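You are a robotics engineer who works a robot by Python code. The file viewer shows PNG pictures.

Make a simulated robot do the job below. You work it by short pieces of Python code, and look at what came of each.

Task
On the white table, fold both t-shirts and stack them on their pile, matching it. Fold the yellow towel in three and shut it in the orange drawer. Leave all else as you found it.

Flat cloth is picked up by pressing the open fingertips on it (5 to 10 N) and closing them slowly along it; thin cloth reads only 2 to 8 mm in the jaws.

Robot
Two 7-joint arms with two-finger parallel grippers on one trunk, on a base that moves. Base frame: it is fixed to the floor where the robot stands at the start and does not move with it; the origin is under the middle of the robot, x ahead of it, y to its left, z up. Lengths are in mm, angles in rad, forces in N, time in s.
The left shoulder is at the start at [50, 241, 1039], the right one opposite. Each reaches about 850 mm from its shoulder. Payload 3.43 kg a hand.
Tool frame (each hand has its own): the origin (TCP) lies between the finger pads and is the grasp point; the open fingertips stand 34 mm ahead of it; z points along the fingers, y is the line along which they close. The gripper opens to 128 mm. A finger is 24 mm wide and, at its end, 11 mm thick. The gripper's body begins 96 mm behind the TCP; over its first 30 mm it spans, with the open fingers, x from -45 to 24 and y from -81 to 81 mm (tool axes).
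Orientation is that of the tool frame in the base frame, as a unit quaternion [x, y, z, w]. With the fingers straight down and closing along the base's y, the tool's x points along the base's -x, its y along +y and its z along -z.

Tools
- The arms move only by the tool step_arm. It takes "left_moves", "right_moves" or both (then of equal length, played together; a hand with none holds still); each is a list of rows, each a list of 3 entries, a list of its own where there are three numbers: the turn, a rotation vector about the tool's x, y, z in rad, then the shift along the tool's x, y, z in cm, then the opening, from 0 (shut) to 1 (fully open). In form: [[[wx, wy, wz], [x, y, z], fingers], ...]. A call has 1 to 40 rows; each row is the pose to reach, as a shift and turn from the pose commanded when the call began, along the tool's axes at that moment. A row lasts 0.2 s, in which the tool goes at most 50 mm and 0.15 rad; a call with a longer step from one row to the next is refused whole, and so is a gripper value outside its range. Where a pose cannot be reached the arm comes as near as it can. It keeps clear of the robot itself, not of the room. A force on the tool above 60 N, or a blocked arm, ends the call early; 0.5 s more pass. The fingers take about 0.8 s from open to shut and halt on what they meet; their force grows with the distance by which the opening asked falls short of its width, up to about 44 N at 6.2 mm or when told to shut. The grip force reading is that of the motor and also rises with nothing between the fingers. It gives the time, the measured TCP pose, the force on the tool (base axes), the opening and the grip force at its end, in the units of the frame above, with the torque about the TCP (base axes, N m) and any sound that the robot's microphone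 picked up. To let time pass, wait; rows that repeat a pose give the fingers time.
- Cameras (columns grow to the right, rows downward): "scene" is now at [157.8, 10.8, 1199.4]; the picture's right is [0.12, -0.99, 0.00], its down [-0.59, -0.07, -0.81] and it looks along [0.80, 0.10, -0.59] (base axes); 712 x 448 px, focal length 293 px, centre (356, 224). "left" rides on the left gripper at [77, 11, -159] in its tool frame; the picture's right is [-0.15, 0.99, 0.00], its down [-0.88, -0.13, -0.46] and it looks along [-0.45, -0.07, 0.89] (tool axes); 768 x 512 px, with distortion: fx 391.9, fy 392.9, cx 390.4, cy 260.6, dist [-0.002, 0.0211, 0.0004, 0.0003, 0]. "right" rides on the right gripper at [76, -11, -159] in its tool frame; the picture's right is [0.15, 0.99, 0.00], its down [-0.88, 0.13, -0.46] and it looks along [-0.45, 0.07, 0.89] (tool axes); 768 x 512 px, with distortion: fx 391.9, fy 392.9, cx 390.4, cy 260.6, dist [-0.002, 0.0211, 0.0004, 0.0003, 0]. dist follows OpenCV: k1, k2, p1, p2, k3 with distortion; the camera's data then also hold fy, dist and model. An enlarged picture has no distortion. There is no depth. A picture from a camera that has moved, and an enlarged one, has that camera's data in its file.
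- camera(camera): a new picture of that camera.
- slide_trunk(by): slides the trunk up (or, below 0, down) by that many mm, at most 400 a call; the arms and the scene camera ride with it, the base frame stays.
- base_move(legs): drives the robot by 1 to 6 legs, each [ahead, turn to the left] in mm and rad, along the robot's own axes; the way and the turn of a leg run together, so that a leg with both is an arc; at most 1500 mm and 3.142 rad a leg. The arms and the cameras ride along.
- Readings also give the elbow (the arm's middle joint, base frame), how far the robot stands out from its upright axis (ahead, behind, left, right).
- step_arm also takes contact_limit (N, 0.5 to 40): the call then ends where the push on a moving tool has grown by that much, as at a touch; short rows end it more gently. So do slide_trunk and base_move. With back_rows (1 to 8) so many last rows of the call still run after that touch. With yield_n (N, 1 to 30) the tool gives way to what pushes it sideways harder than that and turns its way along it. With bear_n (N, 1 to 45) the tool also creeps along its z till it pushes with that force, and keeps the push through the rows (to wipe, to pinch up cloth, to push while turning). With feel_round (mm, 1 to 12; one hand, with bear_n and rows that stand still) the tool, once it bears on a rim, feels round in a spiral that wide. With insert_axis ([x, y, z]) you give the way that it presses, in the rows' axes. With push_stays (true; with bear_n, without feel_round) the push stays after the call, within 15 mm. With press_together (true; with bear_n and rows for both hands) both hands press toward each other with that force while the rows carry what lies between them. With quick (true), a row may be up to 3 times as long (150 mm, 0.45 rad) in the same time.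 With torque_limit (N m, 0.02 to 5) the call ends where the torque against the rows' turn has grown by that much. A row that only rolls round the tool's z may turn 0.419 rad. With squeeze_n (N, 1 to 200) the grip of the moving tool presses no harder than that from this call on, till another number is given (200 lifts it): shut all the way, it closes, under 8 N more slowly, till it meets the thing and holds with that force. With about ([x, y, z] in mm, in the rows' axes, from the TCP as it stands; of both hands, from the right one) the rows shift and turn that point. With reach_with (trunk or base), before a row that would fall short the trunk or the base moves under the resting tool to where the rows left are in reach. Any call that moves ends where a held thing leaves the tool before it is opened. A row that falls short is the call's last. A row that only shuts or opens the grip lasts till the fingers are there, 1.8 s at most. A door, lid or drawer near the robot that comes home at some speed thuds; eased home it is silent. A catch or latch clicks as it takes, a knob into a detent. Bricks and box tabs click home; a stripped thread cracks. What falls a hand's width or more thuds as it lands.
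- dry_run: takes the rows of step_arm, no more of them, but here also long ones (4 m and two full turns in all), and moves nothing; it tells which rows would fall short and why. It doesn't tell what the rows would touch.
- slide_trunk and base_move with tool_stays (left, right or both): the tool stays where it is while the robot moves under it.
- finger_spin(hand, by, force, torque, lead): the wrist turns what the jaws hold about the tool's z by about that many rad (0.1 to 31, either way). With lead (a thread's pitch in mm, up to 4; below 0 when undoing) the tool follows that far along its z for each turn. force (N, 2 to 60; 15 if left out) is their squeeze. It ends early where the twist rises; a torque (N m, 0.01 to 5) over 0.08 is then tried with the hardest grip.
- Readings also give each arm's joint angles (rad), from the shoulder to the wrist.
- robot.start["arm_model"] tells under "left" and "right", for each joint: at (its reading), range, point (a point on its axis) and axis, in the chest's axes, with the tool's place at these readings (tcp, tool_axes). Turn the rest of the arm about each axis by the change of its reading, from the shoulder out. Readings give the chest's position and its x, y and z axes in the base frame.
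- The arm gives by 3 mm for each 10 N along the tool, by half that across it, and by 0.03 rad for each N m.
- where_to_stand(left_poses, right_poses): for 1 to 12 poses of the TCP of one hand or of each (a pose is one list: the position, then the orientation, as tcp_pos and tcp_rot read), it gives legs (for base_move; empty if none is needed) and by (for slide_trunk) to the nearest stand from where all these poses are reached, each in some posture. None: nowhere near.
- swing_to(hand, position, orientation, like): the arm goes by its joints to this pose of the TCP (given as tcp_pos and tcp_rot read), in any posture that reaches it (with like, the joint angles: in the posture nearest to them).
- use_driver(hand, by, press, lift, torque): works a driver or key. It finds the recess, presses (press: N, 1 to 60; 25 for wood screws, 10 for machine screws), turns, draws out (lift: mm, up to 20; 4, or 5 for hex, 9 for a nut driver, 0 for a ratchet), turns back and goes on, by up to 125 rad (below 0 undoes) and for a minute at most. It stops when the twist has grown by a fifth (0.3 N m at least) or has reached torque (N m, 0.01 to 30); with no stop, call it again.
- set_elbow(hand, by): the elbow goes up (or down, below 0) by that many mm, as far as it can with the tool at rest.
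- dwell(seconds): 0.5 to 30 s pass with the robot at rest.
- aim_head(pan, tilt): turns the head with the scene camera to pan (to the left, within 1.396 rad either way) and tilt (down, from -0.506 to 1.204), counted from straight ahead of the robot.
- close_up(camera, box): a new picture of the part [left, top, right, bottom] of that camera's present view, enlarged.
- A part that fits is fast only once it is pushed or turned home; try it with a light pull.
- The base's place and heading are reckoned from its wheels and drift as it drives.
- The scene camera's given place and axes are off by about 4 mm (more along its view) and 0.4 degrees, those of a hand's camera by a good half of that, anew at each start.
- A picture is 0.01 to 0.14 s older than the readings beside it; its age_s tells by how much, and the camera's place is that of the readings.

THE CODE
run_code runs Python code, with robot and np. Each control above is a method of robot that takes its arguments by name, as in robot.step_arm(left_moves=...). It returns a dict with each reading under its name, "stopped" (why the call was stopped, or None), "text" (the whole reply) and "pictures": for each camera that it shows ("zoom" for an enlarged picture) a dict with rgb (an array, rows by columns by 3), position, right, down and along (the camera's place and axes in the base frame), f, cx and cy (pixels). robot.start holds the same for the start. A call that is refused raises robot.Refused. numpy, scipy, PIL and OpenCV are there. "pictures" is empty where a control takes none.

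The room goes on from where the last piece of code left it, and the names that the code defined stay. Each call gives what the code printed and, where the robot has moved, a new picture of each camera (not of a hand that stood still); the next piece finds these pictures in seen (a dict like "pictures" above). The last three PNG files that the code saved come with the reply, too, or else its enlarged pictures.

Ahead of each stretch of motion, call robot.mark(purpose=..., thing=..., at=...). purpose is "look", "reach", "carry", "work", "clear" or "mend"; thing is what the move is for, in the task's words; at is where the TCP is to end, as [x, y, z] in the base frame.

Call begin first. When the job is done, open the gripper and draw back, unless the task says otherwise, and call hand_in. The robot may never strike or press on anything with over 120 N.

Request:
begin()

```text
The code runs in /workdir/runs/start0.
time: 0.0
left_tcp_pos: [414.8, 148.3, 856.6]
left_tcp_rot: [-0.001, 1.0, 0.0, 0.0]
left_force: [0.0, 0.0, 0.0]
left_torque: [0.0, 0.0, 0.0]
left_width: 128.1
left_finger_force: 0.0
left_joint angles: [1.724, 0.696, -1.581, 1.932, -1.429, 1.611, -1.904]
left_elbow: [298.0, 425.0, 1078.0]
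right_tcp_pos: [415.1, -146.4, 845.5]
right_tcp_rot: [0.0, 1.0, 0.0, 0.0]
right_force: [0.0, 0.0, 0.0]
right_torque: [0.0, 0.0, 0.0]
right_width: 128.1
right_finger_force: 0.1
right_joint angles: [1.463, 0.67, -1.304, 1.934, -1.58, 1.787, -1.89]
right_elbow: [304.0, -418.0, 1017.0]
trunk travel left (down, up): [-211.0, 190.0]
robot x, y, heading: [1.6, 1.1, 0.002]
stands out: [460.0, 280.0, 480.0, 480.0]
chest position: [0.0, 0.0, 1039.3]
chest axes: [[1.0, 0.0, 0.0], [0.0, 1.0, 0.0], [0.0, 0.0, 1.0]]
head pan, tilt: [0.124, 0.632]
at 0 s; pictures: scene, right, left
```

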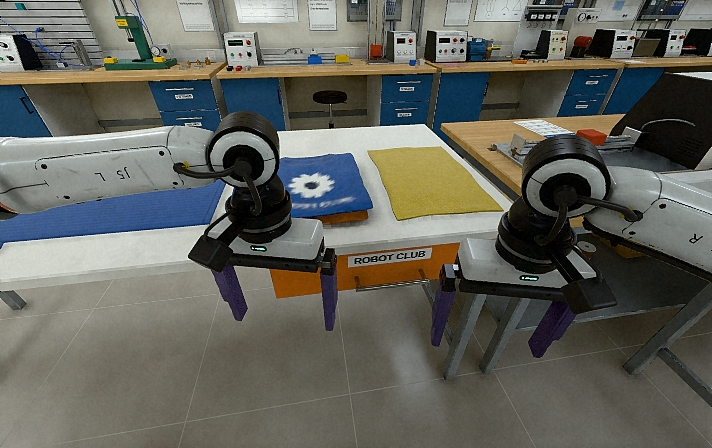

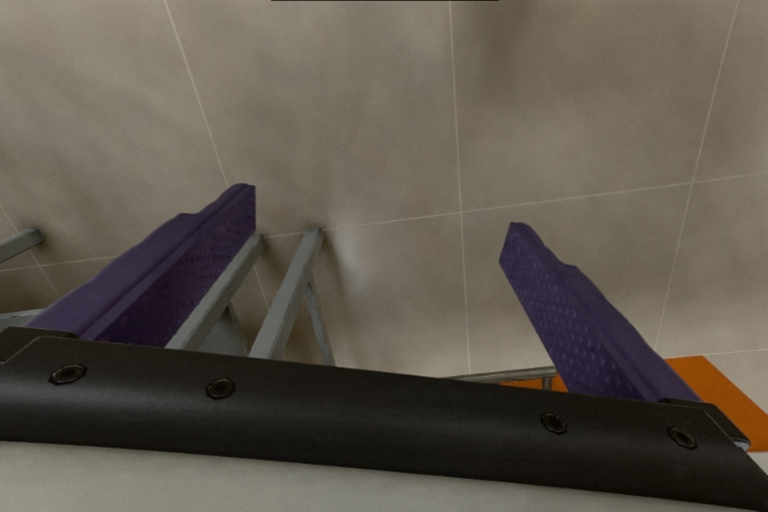

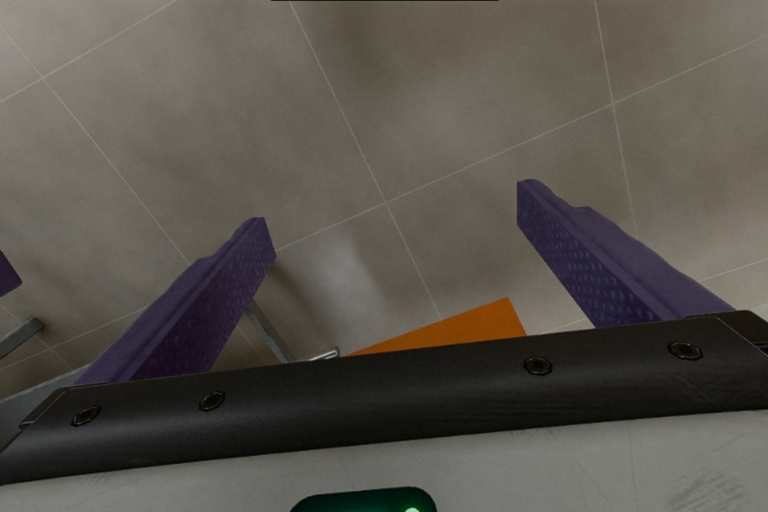

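```python
from PIL import Image
import json
print(robot.start.keys())
print(robot.start['arm_model'])
def save(p,name,scale=1):
    im=Image.fromarray(p['rgb'])
    if scale!=1: im=im.resize((int(im.width*scale),int(im.height*scale)),Image.LANCZOS)
    im.save(name)
r=robot.close_up(camera='scene',box=[240,110,530,310]); save(r['pictures']['zoom'],'a.png'); print({k:v for k,v in r['pictures']['zoom'].items() if k!='rgb'}, r['pictures']['zoom']['rgb'].shape)
r=robot.close_up(camera='scene',box=[0,110,290,310]); save(r['pictures']['zoom'],'b.png')
print(r['text'])
```

```text
dict_keys(['stopped', 'text', 'time', 'left_tcp_pos', 'left_tcp_rot', 'left_force', 'left_torque', 'left_width', 'left_finger_force', 'left_joint angles', 'left_elbow', 'right_tcp_pos', 'right_tcp_rot', 'right_force', 'right_torque', 'right_width', 'right_finger_force', 'right_joint angles', 'right_elbow', 'trunk travel left (down, up)', 'robot x, y, heading', 'stands out', 'chest position', 'chest axes', 'head pan, tilt', 'pictures', 'arm_model'])
{'left': {'at': [1.72473, 0.69674, -1.58162, 1.93121, -1.43012, 1.61164, -1.90381], 'range': [[-1.15192, 2.96706], [-0.40143, 2.56563], [-2.56563, 2.56563], [0.03491, 2.51327], [-2.86234, 2.86234], [-2.00713, 2.00713], [-3.00197, 3.00197]], 'point': [[50.0, 176.8, 0.0], [50.0, 241.2, 0.0], [120.5, 300.8, 10.9], [297.6, 424.8, 38.2], [347.8, 340.8, 44.9], [414.6, 148.2, 53.2], [414.7, 148.2, -1.8]], 'axis': [[0.0, -1.0, 0.0], [-0.1534, 0.0, 0.9882], [-0.7578, -0.6418, -0.1176], [0.1466, 0.0083, -0.9892], [-0.3277, 0.9439, -0.0407], [0.9447, 0.328, 0.001], [-0.0009, -0.0005, 1.0]], 'slides': [False, False, False, False, False, False, False], 'tcp': [414.8, 148.3, -182.8], 'tool_axes': [[-1.0, -0.0012, -0.0009], [-0.0012, 1.0, 0.0005], [0.0009, 0.0005, -1.0]]},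 'right': {'at': [1.46311, 0.66968, -1.30376, 1.93365, -1.5797, 1.78669, -1.89072], 'range': [[-1.15192, 2.96706], [-0.40143, 2.56563], [-2.56563, 2.56563], [0.03491, 2.51327], [-2.86234, 2.86234], [-2.00713, 2.00713], [-3.00197, 3.00197]], 'point': [[50.0, -176.7, 0.0], [50.0, -241.1, 0.0], [122.5, -298.9, -7.8], [304.1, -418.5, -22.2], [352.5, -335.7, -1.7], [415.0, -146.5, 42.2], [415.1, -146.5, -12.8]], 'axis': [[0.0, -1.0, 0.0], [-0.1075, 0.0, -0.9942], [0.7794, -0.6208, -0.0843], [-0.0592, -0.2068, 0.9766], [0.3065, 0.9273, 0.215], [-0.9495, 0.3138, -0.0002], [0.0004, 0.0006, -1.0]], 'slides': [False, False, False, False, False, False, False], 'tcp': [415.1, -146.4, -193.8], 'tool_axes': [[-1.0, -0.0006, -0.0004], [-0.0006, 1.0, 0.0006], [0.0004, 0.0006, -1.0]]}}
{'position': array([ 157.8,   10.8, 1199.4]), 'right': array([ 0.1229, -0.9924,  0.    ]), 'down': array([-0.5855, -0.0725, -0.8074]), 'along': array([ 0.8013,  0.0992, -0.5899]), 'f': 656.4, 'cx': 291.0, 'cy': 255.4, 'age_s': 0.092} (448, 712, 3)
2.24 times; it has an f, cx and cy of its own
at 0 s; pictures: a.png, b.png
```

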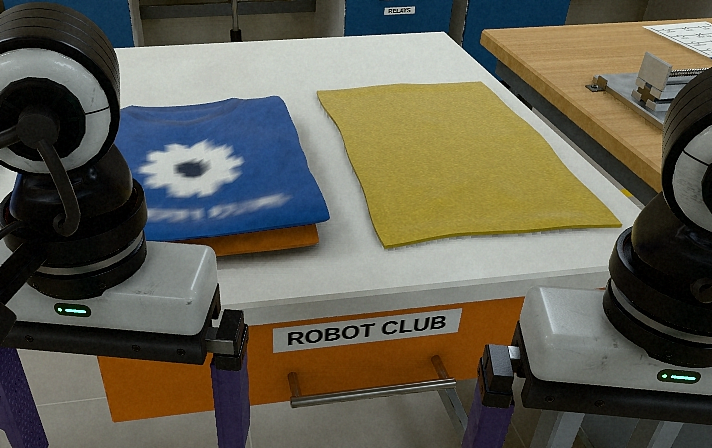

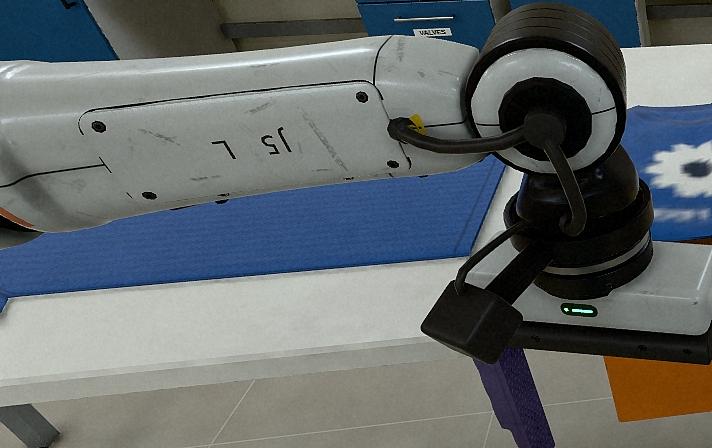

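```python
robot.mark(purpose='look',thing='t-shirts on the white table',at=[415,148,857])
r=robot.aim_head(pan=0.85,tilt=0.55); print(r['text'])
```

```text
time: 1.5
left_tcp_pos: [414.8, 148.3, 856.6]
left_tcp_rot: [-0.001, 1.0, 0.0, 0.0]
left_force: [0.0, 0.0, 0.0]
left_torque: [0.01, -0.01, -0.01]
left_width: 128.1
left_finger_force: 0.0
left_joint angles: [1.724, 0.696, -1.581, 1.932, -1.429, 1.611, -1.904]
left_elbow: [298.0, 425.0, 1078.0]
right_tcp_pos: [415.1, -146.4, 845.5]
right_tcp_rot: [0.0, 1.0, 0.0, 0.0]
right_force: [0.0, 0.0, 0.0]
right_torque: [0.0, 0.02, 0.02]
right_width: 128.1
right_finger_force: 0.1
right_joint angles: [1.463, 0.67, -1.304, 1.934, -1.58, 1.787, -1.89]
right_elbow: [304.0, -418.0, 1017.0]
trunk travel left (down, up): [-211.0, 190.0]
robot x, y, heading: [1.6, 1.1, 0.002]
stands out: [460.0, 280.0, 480.0, 480.0]
chest position: [0.0, 0.0, 1039.3]
chest axes: [[1.0, 0.0, 0.0], [0.0, 1.0, 0.0], [0.0, 0.0, 1.0]]
head pan, tilt: [0.85, 0.552]
at 1 s; pictures: scene
```

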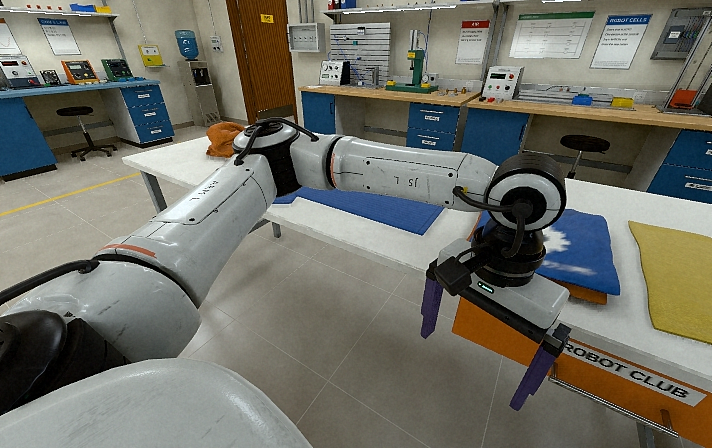

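```python
P={}
P['s0']=robot.start['pictures']['scene']; P['s1']=seen['scene']
r=robot.close_up(camera='scene',box=[110,90,310,220]); save(r['pictures']['zoom'],'a.png'); P['z1']=r['pictures']['zoom']
robot.mark(purpose='look',thing='t-shirts on the white table',at=[415,148,857])
r=robot.slide_trunk(by=185,tool_stays='both'); print(r['text'])
```

```text
time: 4.7
left_tcp_pos: [414.3, 148.2, 855.2]
left_tcp_rot: [0.0, 1.0, 0.001, 0.0]
left_force: [-4.1, 1.6, -1.0]
left_torque: [-0.04, -0.72, 0.0]
left_width: 128.1
left_finger_force: 0.0
left_joint angles: [1.405, 0.654, -1.792, 1.854, -1.794, 1.304, -1.897]
left_elbow: [303.0, 415.0, 1175.0]
right_tcp_pos: [414.7, -146.3, 844.4]
right_tcp_rot: [-0.001, 1.0, 0.0, 0.0]
right_force: [0.1, 0.2, 0.7]
right_torque: [0.0, 0.11, -0.18]
right_width: 128.1
right_finger_force: 0.1
right_joint angles: [1.155, 0.66, -1.513, 1.834, -1.939, 1.464, -1.958]
right_elbow: [286.0, -415.0, 1119.0]
trunk travel left (down, up): [-396.0, 5.0]
robot x, y, heading: [1.6, 1.1, 0.002]
stands out: [460.0, 280.0, 480.0, 480.0]
chest position: [-0.1, -0.0, 1222.0]
chest axes: [[1.0, 0.0, 0.0001], [0.0, 1.0, 0.0], [-0.0001, 0.0, 1.0]]
head pan, tilt: [0.85, 0.552]
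at 5 s; pictures: scene, a.png
```

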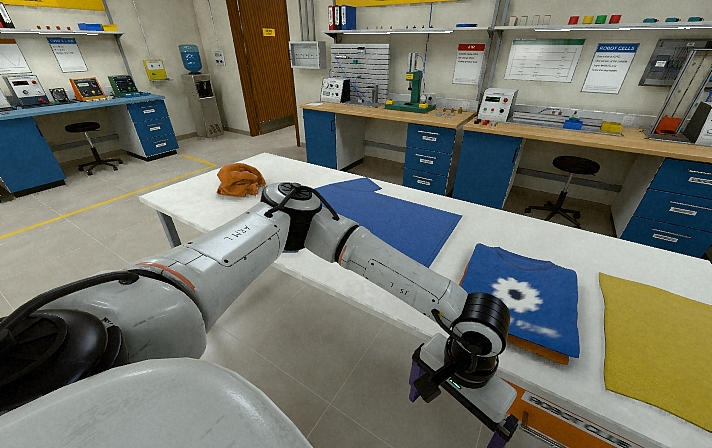

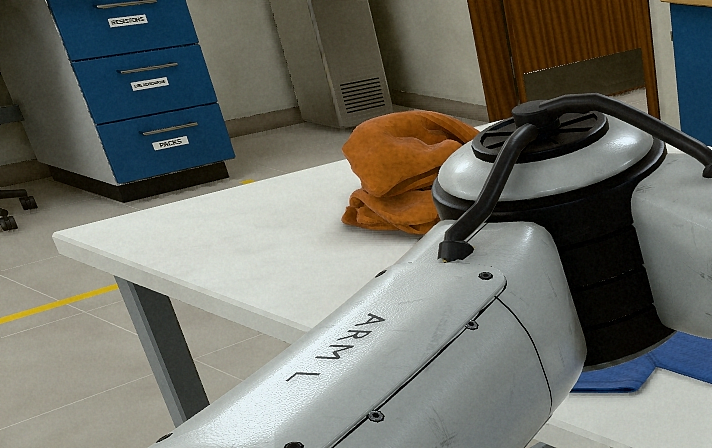

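```python
P['s2']=seen['scene']
r=robot.close_up(camera='scene',box=[440,220,630,380]); save(r['pictures']['zoom'],'a.png'); P['z2pile']=r['pictures']['zoom']
r=robot.close_up(camera='scene',box=[270,150,480,290]); save(r['pictures']['zoom'],'b.png'); P['z2blue']=r['pictures']['zoom']
r=robot.close_up(camera='scene',box=[130,130,310,240]); save(r['pictures']['zoom'],'c.png'); P['z2or']=r['pictures']['zoom']
for k in P: print(k,{kk:v for kk,v in P[k].items() if kk!='rgb'})
```

```text
s0 {'position': array([ 157.8,   10.8, 1199.4]), 'right': array([ 0.1229, -0.9924,  0.    ]), 'down': array([-0.5855, -0.0725, -0.8074]), 'along': array([ 0.8013,  0.0992, -0.5899]), 'f': 293.0, 'cx': 356.0, 'cy': 224.0, 'age_s': 0.092}
s1 {'position': array([ 130. ,   68.2, 1206.6]), 'right': array([ 0.7513, -0.66  ,  0.    ]), 'down': array([-0.3455, -0.3932, -0.8521]), 'along': array([ 0.5624,  0.6401, -0.5234]), 'f': 293.0, 'cx': 356.0, 'cy': 224.0, 'age_s': 0.077}
z1 {'position': array([ 130. ,   68.2, 1206.6]), 'right': array([ 0.7513, -0.66  ,  0.    ]), 'down': array([-0.3455, -0.3932, -0.8521]), 'along': array([ 0.5624,  0.6401, -0.5234]), 'f': 1009.9, 'cx': 859.1, 'cy': 461.8, 'age_s': 0.077}
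s2 {'position': array([ 129.9,   68.2, 1389.3]), 'right': array([ 7.514e-01, -6.599e-01,  1.000e-04]), 'down': array([-0.3453, -0.3933, -0.8521]), 'along': array([ 0.5623,  0.6402, -0.5234]), 'f': 293.0, 'cx': 356.0, 'cy': 224.0, 'age_s': 0.093}
z2pile {'position': array([ 129.9,   68.2, 1389.3]), 'right': array([ 7.514e-01, -6.599e-01,  1.000e-04]), 'down': array([-0.3453, -0.3933, -0.8521]), 'along': array([ 0.5623,  0.6402, -0.5234]), 'f': 820.5, 'cx': -145.2, 'cy': 11.2, 'age_s': 0.093}
z2blue {'position': array([ 129.9,   68.2, 1389.3]), 'right': array([ 7.514e-01, -6.599e-01,  1.000e-04]), 'down': array([-0.3453, -0.3933, -0.8521]), 'along': array([ 0.5623,  0.6402, -0.5234]), 'f': 937.8, 'cx': 295.2, 'cy': 236.8, 'age_s': 0.093}
z2or {'position': array([ 129.9,   68.2, 1389.3]), 'right': array([ 7.514e-01, -6.599e-01,  1.000e-04]), 'down': array([-0.3453, -0.3933, -0.8521]), 'along': array([ 0.5623,  0.6402, -0.5234]), 'f': 1159.2, 'cx': 894.0, 'cy': 378.3, 'age_s': 0.093}
at 5 s; pictures: a.png, b.png, c.png
```

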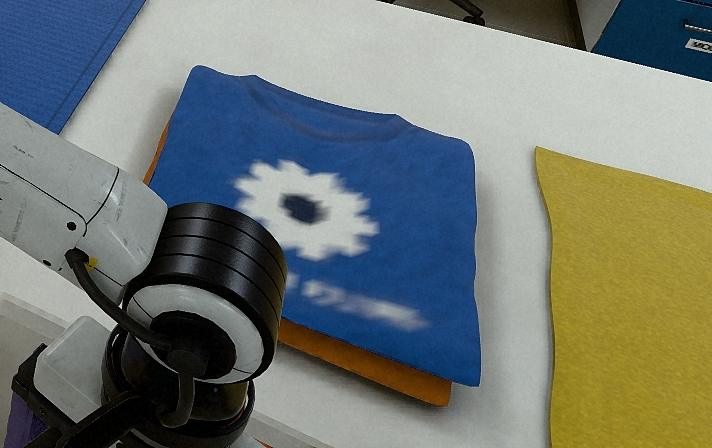

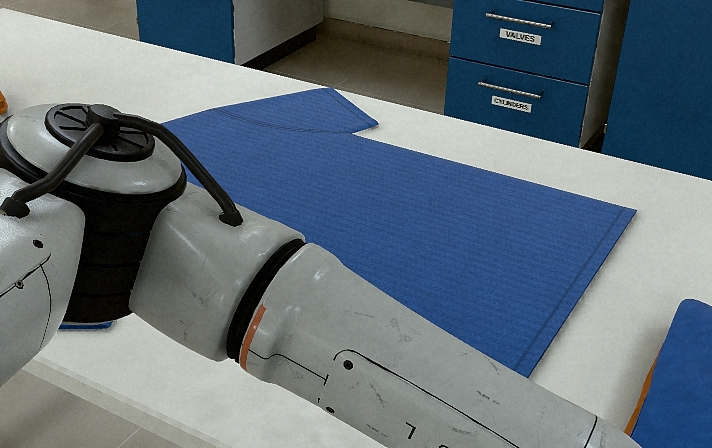

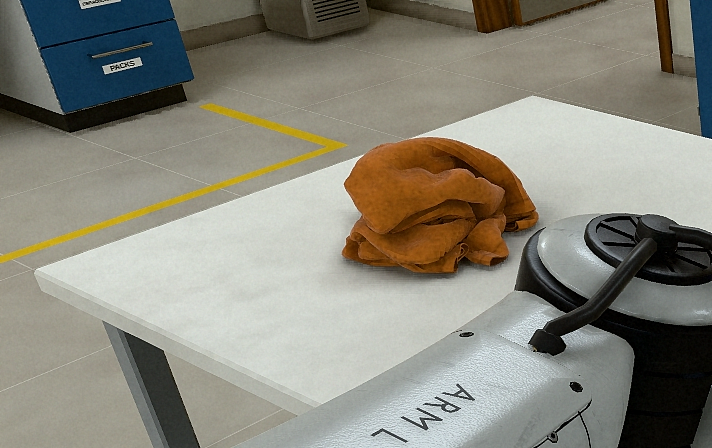

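```python
import cv2
from scipy.spatial.transform import Rotation as Rot
np.set_printoptions(precision=1,suppress=True,linewidth=160)
def ray(p,u,v):
    if 'dist' in p and p.get('dist') is not None:
        K=np.array([[p['f'],0,p['cx']],[0,p.get('fy',p['f']),p['cy']],[0,0,1.]])
        x,y=cv2.undistortPoints(np.array([[[u,v]]],float),K,np.array(p['dist'],float))[0,0]
    else: x,y=(u-p['cx'])/p['f'],(v-p['cy'])/p['f']
    d=np.array(p['along'])+x*np.array(p['right'])+y*np.array(p['down'])
    return np.array(p['position'],float),d/np.linalg.norm(d)
def onz(p,u,v,z):
    o,d=ray(p,u,v); return o+d*(z-o[2])/d[2]
def tri(*obs):
    A=np.zeros((3,3));b=np.zeros(3);R=[]
    for p,u,v in obs:
        o,d=ray(p,u,v);M=np.eye(3)-np.outer(d,d);A+=M;b+=M@o;R.append((o,M))
    X=np.linalg.solve(A,b); return X,[round(float(np.linalg.norm(M@(X-o))),1) for o,M in R]
def proj(p,X):
    X=np.asarray(X,float);q=X-np.array(p['position'])
    z=q@np.array(p['along']);x=q@np.array(p['right'])/z;y=q@np.array(p['down'])/z
    if p.get('dist') is not None:
        k1,k2,p1,p2,k3=p['dist'];r2=x*x+y*y;s=1+k1*r2+k2*r2*r2+k3*r2**3
        x,y=x*s+2*p1*x*y+p2*(r2+2*x*x),y*s+p1*(r2+2*y*y)+2*p2*x*y
    u=p['cx']+p['f']*x;v=p['cy']+p.get('fy',p['f'])*y
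    return np.stack([np.where(z>0,u,-1e4),np.where(z>0,v,-1e4)],-1)
print(tri((P['z1'],54,234),(P['z2or'],35,271)))
r=robot.close_up(camera='scene',box=[560,240,712,448]); save(r['pictures']['zoom'],'a.png'); P['z2tow']=r['pictures']['zoom']
# towel far-left corner
print(tri((P['s0'],367.5,150.5),(P['s1'],628,221),(P['z2pile'],536,147)))
print(tri((P['s0'],397.5,220.5),(P['s1'],653,327),(P['s2'],605,390)))
print(seen.keys(), {k:v for k,v in robot.start['pictures']['left'].items() if k!='rgb'})
```

```text
(array([ 180.6, 1622.6,  796.4]), [0.7, 0.7])
(array([1129. ,   92.1,  801.9]), [2.8, 2.3, 0.5])
(array([709.8, -14.4, 810.2]), [2.2, 2.0, 0.9])
dict_keys(['scene', 'right', 'left']) {'position': array([ 338. ,  159.3, 1016.1]), 'right': array([0.1, 1. , 0. ]), 'down': array([ 0.9, -0.1,  0.5]), 'along': array([ 0.5, -0.1, -0.9]), 'f': 391.9, 'cx': 390.4, 'cy': 260.6, 'fy': 392.9, 'dist': array([-0.,  0.,  0.,  0.,  0.]), 'model': 'radial', 'age_s': 0.075}
at 5 s; pictures: a.png
```

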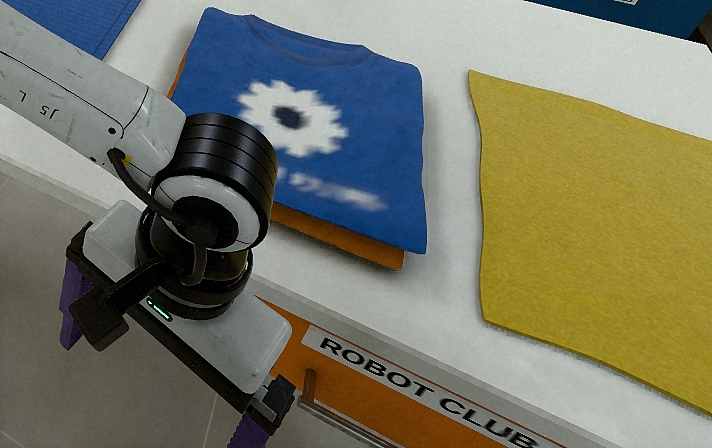

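```python
from PIL import ImageDraw
def rect(ps,c,yaw,W,H,z,res=2.0,grid=100,name=None):
    # top-down: up = direction yaw, centre c; W across, H along (mm)
    a=np.array([np.cos(yaw),np.sin(yaw)]);l=np.array([-a[1],a[0]])
    uu,vv=np.meshgrid(np.arange(int(W/res)),np.arange(int(H/res)))
    L=W/2-uu*res;A=H/2-vv*res
    X=np.stack([c[0]+a[0]*A+l[0]*L,c[1]+a[1]*A+l[1]*L,np.full(A.shape,float(z))],-1)
    out=np.zeros(A.shape+(3,),np.uint8)
    if isinstance(ps,dict): ps=[ps]
    for p in ps:
        uv=proj(p,X).astype(np.float32);h,w=p['rgb'].shape[:2]
        im=cv2.remap(np.ascontiguousarray(p['rgb']),uv[...,0],uv[...,1],cv2.INTER_CUBIC)
        m=(uv[...,0]>=0)&(uv[...,0]<=w-1)&(uv[...,1]>=0)&(uv[...,1]<=h-1);out[m]=im[m]
    im=Image.fromarray(out)
    if name: im.save(name)
    return im
im=rect([P['s0'],P['s2'],P['z2or'],P['z2blue'],P['z2tow']],[800,700],0,2400,1600,798,2.0)
d=ImageDraw.Draw(im)
for y in range(-400,1901,200): u=(1900-y)/2; d.line([(u,0),(u,800)],fill=(255,0,0)); d.text((u+2,2),str(y),fill=(255,255,0))
for x in range(0,1601,200): v=(1600-x)/2; d.line([(0,v),(1200,v)],fill=(255,0,0)); d.text((2,v+2),str(x),fill=(255,255,0))
im.save('a.png')
```

```text
at 5 s; pictures: a.png
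```

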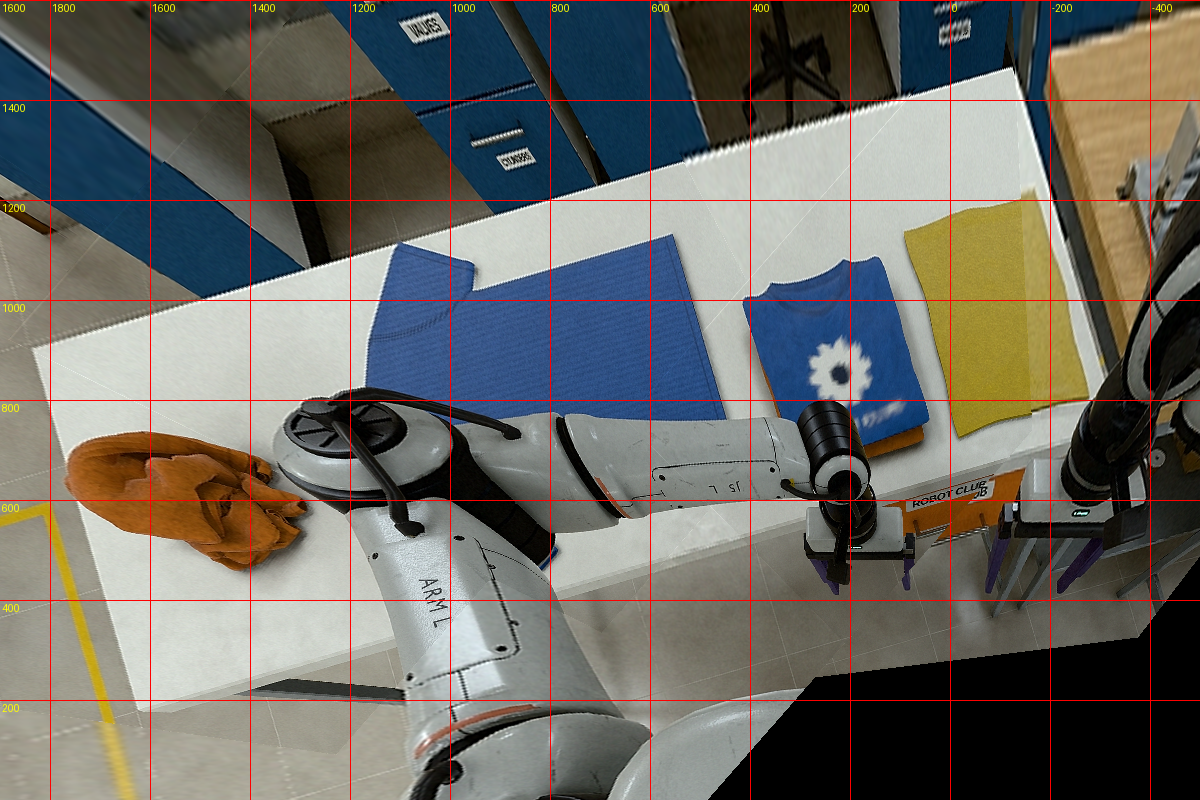

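```python
import time
robot.mark(purpose='look',thing='floor and base in front of the white table',at=[415,148,857])
t0=time.time()
r=robot.aim_head(pan=0.1,tilt=1.2); print(r['time'],time.time()-t0)
```

```text
6.2 0.7253320217132568
at 6 s; pictures: scene
```

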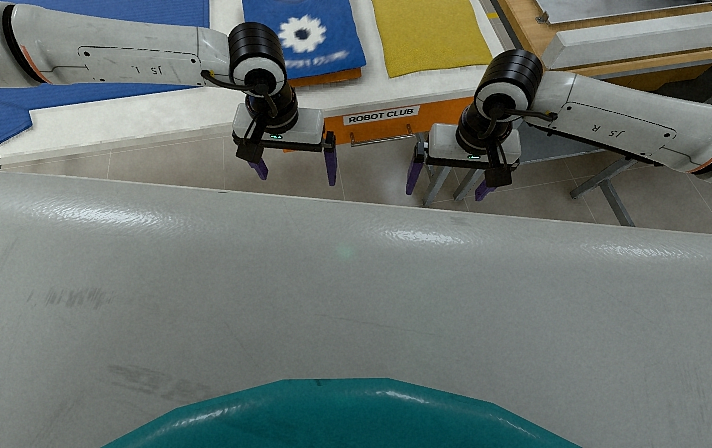

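```python
P['s3']=seen['scene']
S=r
def R_of(q): return Rot.from_quat(q).as_matrix()
def pose(h,s=None):
    s=s or S; return np.array(s[h+'_tcp_pos'],float),R_of(s[h+'_tcp_rot'])
R_DOWN=np.diag([-1.,1,-1])
def Rz(a): return Rot.from_rotvec([0,0,a]).as_matrix()
def Ry(a): return Rot.from_rotvec([0,a,0]).as_matrix()
def Rx(a): return Rot.from_rotvec([a,0,0]).as_matrix()
def row(p0,R0,p,R,g): return [Rot.from_matrix(R0.T@R).as_rotvec().tolist(),(R0.T@(np.array(p)-p0)/10).tolist(),float(g)]
p0,R0=pose('right')
for z in (780,650):
  Rt=Rz(0)@Ry(0.0)@R_DOWN
  rows=[row(p0,R0,[x,0,z],Rt,1) for x in range(420,59,-30)]
  print(z,robot.dry_run(right_moves=rows)['text'])
TH=0.28
A=np.array([np.cos(TH),np.sin(TH),0]);Lf=np.array([-np.sin(TH),np.cos(TH),0])
def T(d,l,z): return A*d+Lf*l+np.array([0,0,z])
def q_of(R): return Rot.from_matrix(R).as_quat().tolist()
for d in (1000,1100,1200,1300):
    Rt=Rz(TH)@R_DOWN
    w=robot.where_to_stand(left_poses=[T(d,800,832).tolist()+q_of(Rt)],right_poses=[T(d,250,832).tolist()+q_of(Rt)])
    print(d,w['text'])
```

```text
780 right hand would fall short: row 9, 10, 11, 12, 13 (row 9: the arm would meet the robot's body; short by 24.0 mm and 0.0 rad; no clear posture reaches the last pose from here; it does with the base -200.0 mm ahead and 0.0 to the left; with reach_with the robot looks for a place from which the rows are in reach)
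650 right hand would fall short: row 9, 10, 11, 12, 13 (row 9: the arm would meet the robot's body; short by 26.0 mm and 0.0 rad; no clear posture reaches the last pose from here; it does with the base -200.0 mm ahead and 0.0 to the left; with reach_with the robot looks for a place from which the rows are in reach)
1000 legs: [[0.0, 1.152], [738.7, 0.0], [0.0, -0.89]]
by: -100.0
1100 legs: [[0.0, 1.19], [807.8, 0.0], [0.0, -0.929]]
by: -100.0
1200 legs: None
by: None
1300 legs: [[0.0, 0.754], [822.5, 0.0], [822.5, 0.0], [0.0, -0.492]]
by: -300.0
at 6 s; pictures: scene
```

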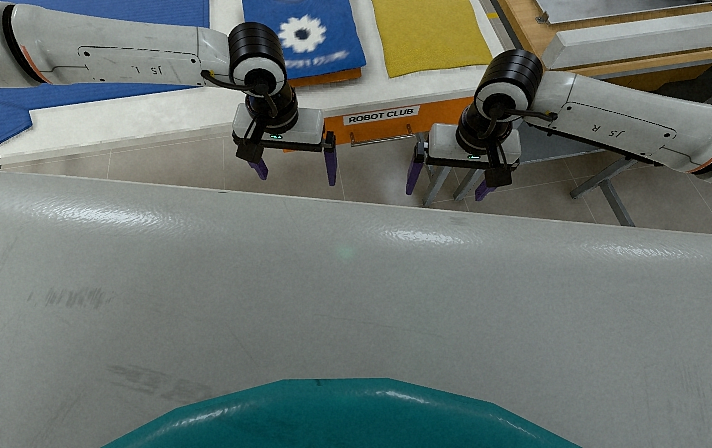

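```python
AM=robot.start['arm_model']
def fk(h,q):
    m=AM[h];R=np.eye(3);t=np.zeros(3);pts=[];axs=[]
    for i in range(7):
        a=np.array(m['axis'][i],float);a/=np.linalg.norm(a);p=np.array(m['point'][i],float)
        pts.append(R@p+t);axs.append(R@a)
        Ri=Rot.from_rotvec(a*(q[i]-m['at'][i])).as_matrix()
        t=t+R@(p-Ri@p);R=R@Ri
    return R@np.array(m['tcp'])+t,R@np.array(m['tool_axes']).T,np.array(pts),np.array(axs)
print(fk('left',S['left_joint angles'])[0]+S['chest position'],S['left_tcp_pos'])
p0,R0=pose('right');pl,Rl=pose('left')
t0=time.time()
for tilt in (0,0.3,0.5,0.7):
    Rt=Rz(-0.1)@Ry(-tilt)@R_DOWN
    rows=[row(p0,R0,[x,-260,830+1222-1100],Rt,1) for x in range(500,900,20)]
    print(tilt,robot.dry_run(right_moves=rows)['text'][:200],time.time()-t0)
```

```text
[415.  148.3 856.2] [414.6, 148.4, 856.1]
0 right hand would fall short: row 10, 11, 12, 13, 14, 15, 16, 17, 18, 19, 20 (row 10: joint 7 at its end (1 is at the shoulder); short by 20.0 mm and 0.0 rad; no clear posture reaches the last pose fro 0.20566606521606445
0.3 right hand would fall short: row 13, 14, 15, 16, 17, 18, 19, 20 (row 13: joint 7 at its end (1 is at the shoulder); short by 11.0 mm and 0.0 rad; no clear posture reaches the last pose from here; it d 0.40589427947998047
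0.5 right hand would fall short: row 15, 16, 17, 18, 19, 20 (row 15: the arm is stretched; short by 10.0 mm and 0.0 rad; no clear posture reaches the last pose from here; it does with the base 200.0 mm ah 0.59975266456604
0.7 right hand would fall short: row 17, 18, 19, 20 (row 17: the arm is stretched; short by 14.0 mm and 0.0 rad; no clear posture reaches the last pose from here; it does with the base 200.0 mm ahead and  0.7936174869537354
at 6 s; pictures: scene
```

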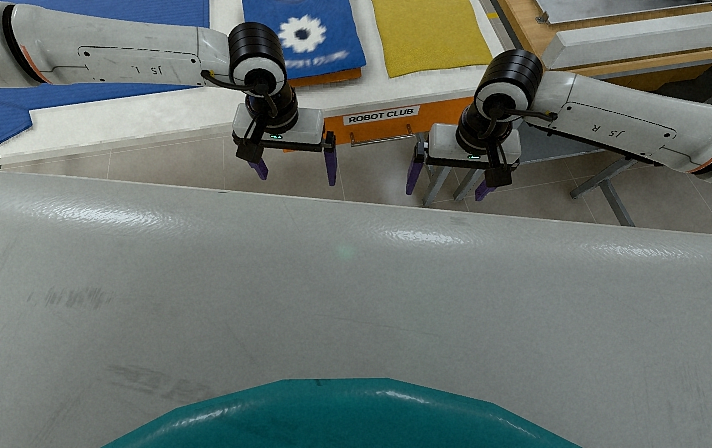

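```python
from scipy.interpolate import PchipInterpolator
from scipy.spatial.transform import Slerp
G={'left':1.0,'right':1.0}
def plan(left=None,right=None,step=45.,astep=0.135,ease=True,hold=0,start=None,minrows=1):
    H={h:w for h,w in (('left',left),('right',right)) if w}
    n=len(next(iter(H.values())));W={}
    for h,w in H.items():
        assert len(w)==n
        p0,R0=(start or {}).get(h) or pose(h)
        W[h]=[(p0,R0,G[h])]
        for x in w:
            pp,RR,gg=x
            W[h].append((np.array(pp,float) if pp is not None else W[h][-1][0],RR if RR is not None else W[h][-1][1],gg if gg is not None else W[h][-1][2]))
    seg=[]
    for i in range(n):
        seg.append(max(0.3,max(max(np.linalg.norm(w[i+1][0]-w[i][0])/step,Rot.from_matrix(w[i][1].T@w[i+1][1]).magnitude()/astep) for w in W.values())))
    s=np.r_[0,np.cumsum(seg)]
    F={h:(PchipInterpolator(s,np.array([x[0] for x in w])),Slerp(s,Rot.from_matrix(np.array([x[1] for x in w]))),np.array([x[2] for x in w])) for h,w in W.items()}
    N=max(minrows,int(np.ceil(s[-1]))+(1 if ease and s[-1]>2 else 0))
    while True:
        wt=np.ones(N)
        if ease and N>=4: wt[0]=0.55;wt[-1]=0.45
        ss=np.clip(np.cumsum(wt)/wt.sum()*s[-1],0,s[-1]);ok=True;out={}
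        for h,(fp,fr,gs) in F.items():
            ps=fp(np.r_[0,ss]);rs=fr(np.r_[0,ss])
            if np.linalg.norm(np.diff(ps,axis=0),axis=1).max()>48.5 or (rs[:-1].inv()*rs[1:]).magnitude().max()>0.145: ok=False
            out[h]=[(ps[i+1],rs[i+1].as_matrix(),float(np.interp(ss[i],s,gs))) for i in range(N)]
            out[h]+= [out[h][-1]]*hold
        if ok: return out
        N+=1
def torows(tr,a=0,b=None,start=None):
    kw={}
    for h,w in tr.items():
        p0,R0=(start or {}).get(h) or pose(h)
        kw[h+'_moves']=[row(p0,R0,*x) for x in w[a:b]]
    return kw
def brief(r):
    o=f"t={r['time']} stop={r['stopped']}"
    for h in ('left','right'):
        o+=f"\n {h}: pos {np.array(r[h+'_tcp_pos'])} dlz {dlz(r[h+'_tcp_pos'])} F {r[h+'_force']} w {r[h+'_width']} gf {r[h+'_finger_force']} q {np.round(r[h+'_joint angles'],2).tolist()}"
    keys=tuple(k+':' for k in r.keys())
    ex=[l for l in r['text'].split('\n') if not l.startswith(keys)]
    print(o,'|',ex, {k:v for k,v in r.items() if k not in robot.start})
def dlz(p): p=np.asarray(p,float); return np.array([p@A,p@Lf,p[2]])
def dry(tr):
    N=len(next(iter(tr.values())))
    if N>40:
        idx=np.unique(np.round(np.linspace(0,N-1,40)).astype(int)); tr={h:[w[i] for i in idx] for h,w in tr.items()}
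    t=robot.dry_run(**torows(tr))['text']; return t
def run(tr,quiet=False,**kw):
    global S
    N=len(next(iter(tr.values())));st=None
    for a in range(0,N,40):
        S=robot.step_arm(**torows(tr,a,a+40,st),**kw)
        for h in tr: G[h]=tr[h][min(a+40,N)-1][2]
        if S['stopped']: break
    if not quiet: brief(S)
    return S
def go(left=None,right=None,step=45.,hold=0,check=True,quiet=False,minrows=1,**kw):
    tr=plan(left,right,step=step,hold=hold,minrows=minrows)
    if check:
        t=dry(tr)
        if 'fall short' in t and 'would fall short' in t: raise Exception(t)
    return run(tr,quiet=quiet,**kw)
def do(name,**kw):
    global S
    S=getattr(robot,name)(**kw); brief(S); print(' base',S['robot x, y, heading'],'chest',S['chest position'],'out',S['stands out'],'head',S['head pan, tilt']); return S
def zoom(cam,box,name):
    p=robot.close_up(camera=cam,box=box)['pictures']['zoom']; save(p,name); return p
def cam(c): 
    pp=robot.camera(camera=c)['pictures']; return pp[c]
tr=plan(left=[([380,330,930],R_DOWN,0.5)],right=[([380,-330,930],R_DOWN,0.5)])
print(len(tr['left']),dry(tr))
robot.mark(purpose='reach',thing='blue t-shirt',at=[380,330,930])
run(tr)
do('aim_head',pan=0.2,tilt=0.75)
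```

```text
6 every row is in reach
t=7.8 stop=None
 left: pos [380.3 330.2 930.3] dlz [456.7 212.2 930.3] F [-1.1, -1.3, 0.3] w 64.0 gf 0.1 q [1.56, 1.26, -1.75, 2.06, -1.67, 1.4, -2.33]
 right: pos [ 379.5 -329.6  930.8] dlz [ 273.6 -421.6  930.8] F [0.3, 1.6, 0.2] w 64.5 gf 0.0 q [1.24, 1.26, -1.4, 2.07, -1.72, 1.5, -2.35] | [] {"left joints allow a turn about the tool's z of": [0.524, -5.236], "right joints allow a turn about the tool's z of": [5.236, -0.524]}
t=9.1 stop=None
 left: pos [380.2 329.7 930. ] dlz [456.5 211.8 930. ] F [-1.2, -1.2, 0.2] w 64.0 gf 0.1 q [1.56, 1.26, -1.75, 2.07, -1.67, 1.4, -2.33]
 right: pos [ 379.7 -329.4  930.5] dlz [ 273.9 -421.5  930.5] F [0.2, 1.7, 0.2] w 64.5 gf 0.0 q [1.24, 1.26, -1.4, 2.07, -1.72, 1.5, -2.34] | [] {}
 base [1.6, 1.1, 0.002] chest [-0.0, -0.0, 1224.7] out [430.0, 280.0, 600.0, 600.0] head [0.201, 0.75]
at 9 s; pictures: scene, right, left
```

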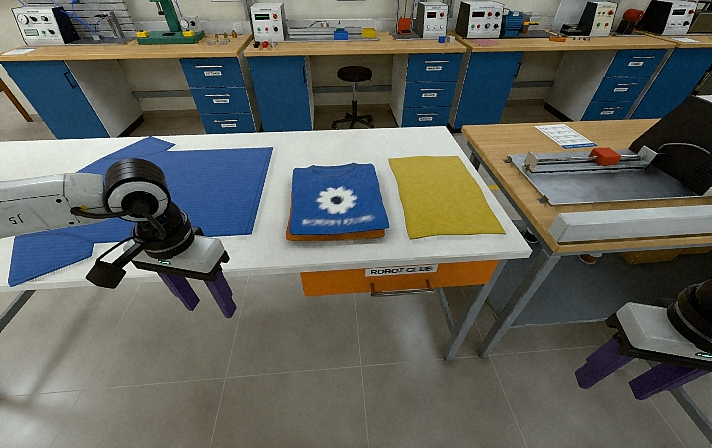

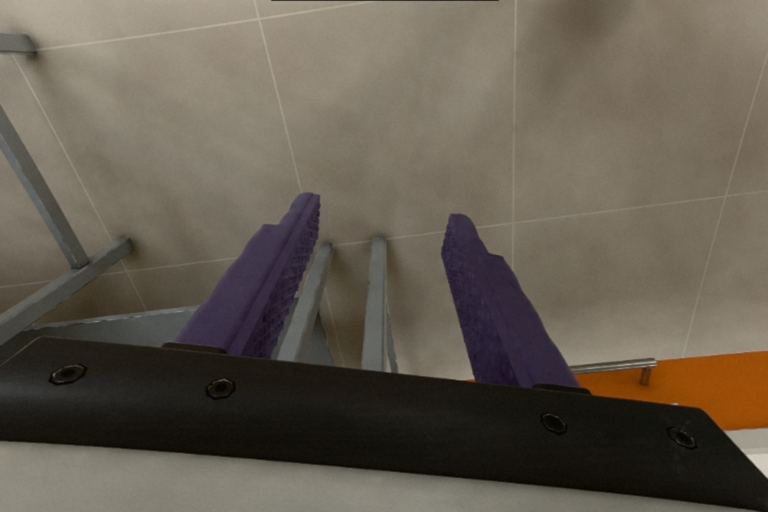

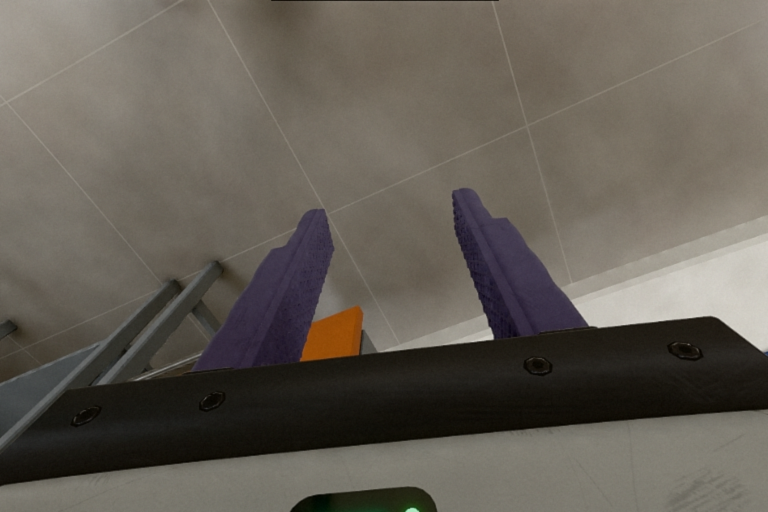

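```python
P['s4']=seen['scene']
P['z4pile']=zoom('scene',[265,155,405,245],'a.png')
P['z4dr']=zoom('scene',[290,225,540,380],'b.png')
P['z4tow']=zoom('scene',[370,120,545,265],'c.png')
def rectT(ps,d0,d1,l0,l1,z,res=1.0,grid=50,name='a.png',pts=()):
    c=T((d0+d1)/2,(l0+l1)/2,z)
    im=rect(ps,c,TH,l1-l0,d1-d0,z,res).convert('RGBA')
    ov=Image.new('RGBA',im.size,(0,0,0,0));d=ImageDraw.Draw(ov)
    if grid:
      for l in range(int(np.ceil(l0/grid))*grid,int(l1)+1,grid):
        u=(l1-l)/res; d.line([(u,0),(u,im.height)],fill=(255,0,0,110 if l%(2*grid)==0 else 45))
        if l%(2*grid)==0: d.text((u+2,2),str(l),fill=(255,255,0,255),stroke_width=1,stroke_fill=(0,0,0,255))
      for x in range(int(np.ceil(d0/grid))*grid,int(d1)+1,grid):
        v=(d1-x)/res; d.line([(0,v),(im.width,v)],fill=(255,0,0,110 if x%(2*grid)==0 else 45))
        if x%(2*grid)==0: d.text((2,v+2),str(x),fill=(255,255,0,255),stroke_width=1,stroke_fill=(0,0,0,255))
    for q in pts:
        u=(l1-q[1])/res;v=(d1-q[0])/res;d.ellipse([u-4,v-4,u+4,v+4],outline=(0,255,0,255),width=2)
    im=Image.alpha_composite(im,ov).convert('RGB');im.save(name);return im
```

```text
at 9 s; pictures: a.png, b.png, c.png
```

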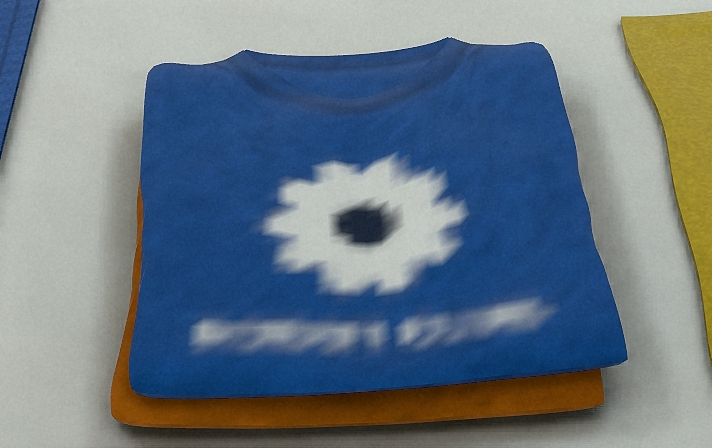

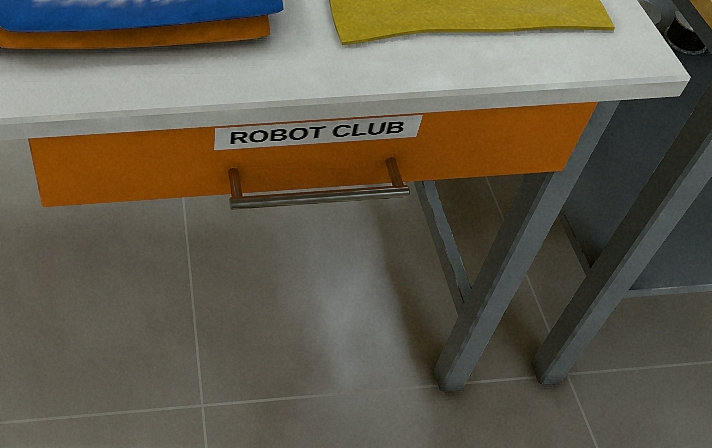

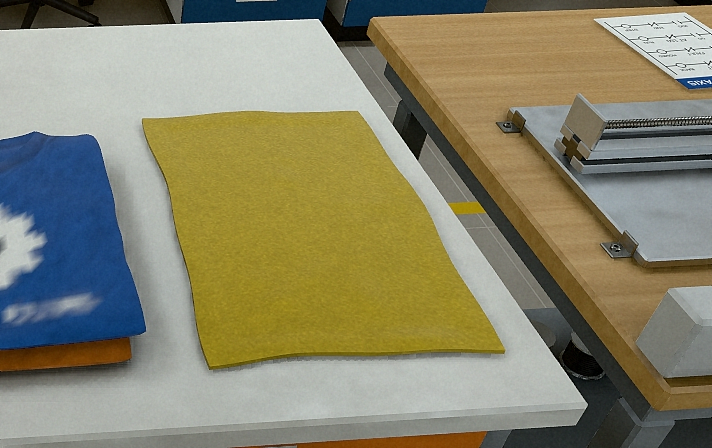

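```python
za=dict(P['s0']); za.update(f=656.4,cx=291.0,cy=255.4)
def td(*o):
    X,e=tri(*o); print(dlz(X),e); return X
print('gear'); td((za,193,169),(P['z4pile'],362,225),(P['z2pile'],302,208))
print('pile near right'); td((za,329,218),(P['z4pile'],627,361),(P['z2pile'],480,385))
print('pile orange near right'); td((za,319,243),(P['z4pile'],604,406),(P['z2pile'],448,406))
print('collar R'); td((za,238,98),(P['z4pile'],449,38),(P['z2pile'],396,114))
print('towel');td((za,317,91),(P['z4tow'],142,119));td((za,482,82),(P['z4tow'],359,111));td((za,622,226),(P['z4tow'],504,351));td((za,385,246),(P['z4tow'],209,366))
print('table far right'); td((za,444,32),(P['z4tow'],320,19))
print('handle');td((za,291,403),(P['z4dr'],231,204));td((za,455,383),(P['z4dr'],409,192))
print('drawer bl');td((za,113,422),(P['z4dr'],42,207))
rectT([P['s4'],P['z4tow'],P['z4dr'],P['z4pile']],550,1420,-560,950,798,1.3,name='a.png')
rectT([P['s4'],P['z4pile']],650,1150,-250,200,835,0.6,name='b.png')
```

```text
gear
[845.6 -23.4 826.5] [2.8, 1.4, 1.6]
pile near right
[ 713.1 -161.2  829.6] [0.2, 0.4, 0.5]
pile orange near right
[ 702.8 -148.8  806.3] [0.7, 0.4, 0.7]
collar R
[1074.   -93.6  814.8] [6.0, 2.1, 3.9]
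towel
[1110.9 -224.8  803.9] [0.5, 0.5]
[1113.5 -496.4  800.8] [0.2, 0.2]
[ 693.6 -487.   799. ] [0.6, 0.6]
[ 694.5 -217.7  801.1] [0.7, 0.7]
table far right
[1382.9 -530.5  795.9] [0.8, 0.8]
handle
[ 599.  -103.4  685.1] [0.1, 0.1]
[ 597.6 -276.9  686.7] [0.1, 0.1]
drawer bl
[636.9  82.7 645.1] [0.8, 0.8]
at 9 s; pictures: a.png, b.png
```

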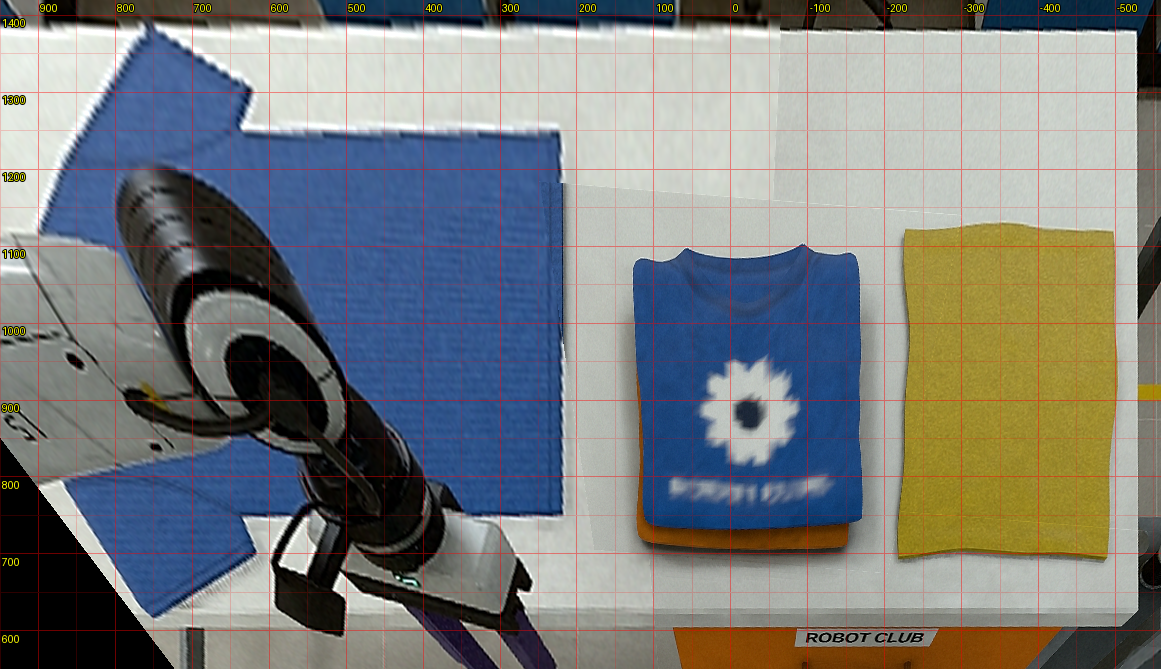

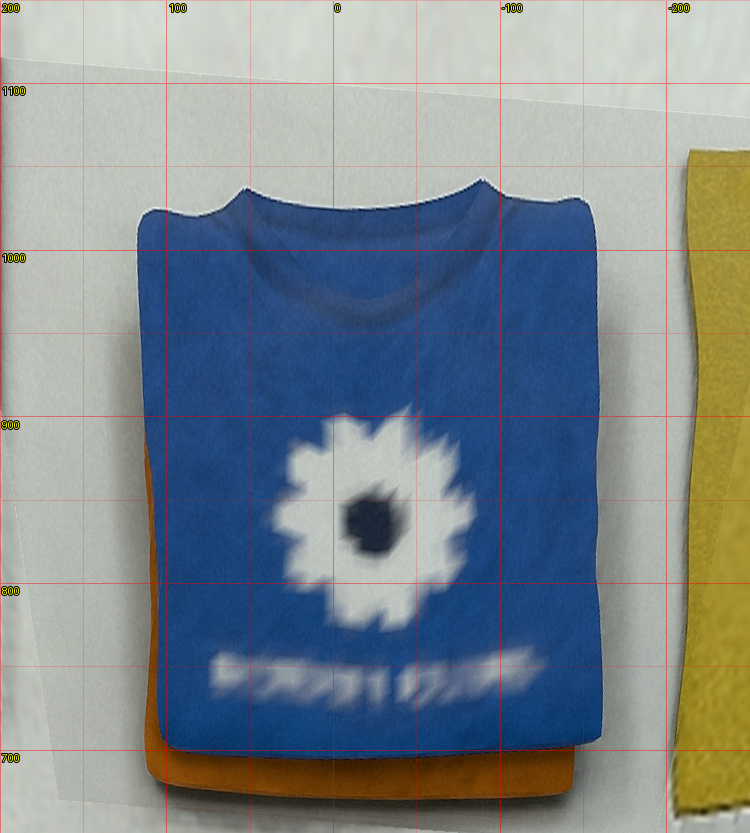

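```python
from scipy.optimize import least_squares
def simlegs(st,legs):
    x,y,h=st;pts=[(x,y,h)]
    for a,t in legs:
        for k in range(20):
            x+=a/20*np.cos(h+t/40);y+=a/20*np.sin(h+t/40);h+=t/20;pts.append((x,y,h))
    return np.array(pts)
def legs_to(d,l,hd,a1=80,a3=80,back=False):
    st=S['robot x, y, heading'];tg=T(d,l,0);H=TH+hd
    b=np.arctan2(tg[1]-st[1],tg[0]-st[0])+(np.pi if back else 0);b=(b-st[2]+np.pi)%(2*np.pi)-np.pi
    mk=lambda v:[[a1,v[0]],[v[1],0.],[a3,H-st[2]-v[0]]]
    s=least_squares(lambda v:simlegs(st,mk(v))[-1,:2]-tg[:2],[b,np.hypot(tg[0]-st[0],tg[1]-st[1])*(-1 if back else 1)])
    L=[[round(float(a),1),round(float(t),4)] for a,t in mk(s.x)]
    pts=simlegs(st,L);dd=pts[:,0]*A[0]+pts[:,1]*A[1]
    print('legs',L,'res',s.fun,'max d',dd.max())
    return L
def where():
    b=S['robot x, y, heading'];q=dlz([b[0],b[1],0]);print('robot d,l,hd',q[:2],round(b[2]-TH,3));return q[0],q[1],b[2]-TH
L=legs_to(230,420,0,a1=90,a3=90)
robot.mark(purpose='reach',thing='blue t-shirt',at=T(650,745,930).tolist())
do('base_move',legs=L);where()
do('aim_head',pan=0.15,tilt=0.78)
```

```text
legs [[90.0, 1.5793], [341.3, 0.0], [90.0, -1.3013]] res [-0.  0.] max d 229.97627002831547
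t=18.6 stop=None
 left: pos [344.5 904.9 930.3] dlz [581.2 774.5 930.3] F [-2.5, -0.2, 0.4] w 64.0 gf 0.1 q [1.55, 1.26, -1.75, 2.07, -1.67, 1.4, -2.33]
 right: pos [541.6 275.4 931.1] dlz [596.6 115.  931.1] F [-1.2, 0.8, 0.7] w 64.5 gf 0.0 q [1.24, 1.26, -1.39, 2.06, -1.72, 1.5, -2.34] | [] {}
 base [80.6, 475.2, 0.303] chest [80.2, 476.6, 1224.7] out [430.0, 280.0, 600.0, 600.0] head [0.201, 0.75]
robot d,l,hd [208.8 434.4] 0.023
t=19.6 stop=None
 left: pos [344.9 904.9 930.1] dlz [581.5 774.3 930.1] F [-2.6, 0.7, 1.3] w 64.0 gf 0.1 q [1.55, 1.26, -1.75, 2.07, -1.67, 1.4, -2.33]
 right: pos [542.  275.4 930.9] dlz [597.  114.9 930.9] F [-1.4, 0.8, 0.9] w 64.5 gf 0.0 q [1.24, 1.26, -1.39, 2.06, -1.72, 1.5, -2.34] | [] {}
 base [80.7, 475.2, 0.303] chest [80.7, 476.6, 1224.7] out [430.0, 280.0, 600.0, 600.0] head [0.152, 0.782]
at 20 s; pictures: scene, right, left
```

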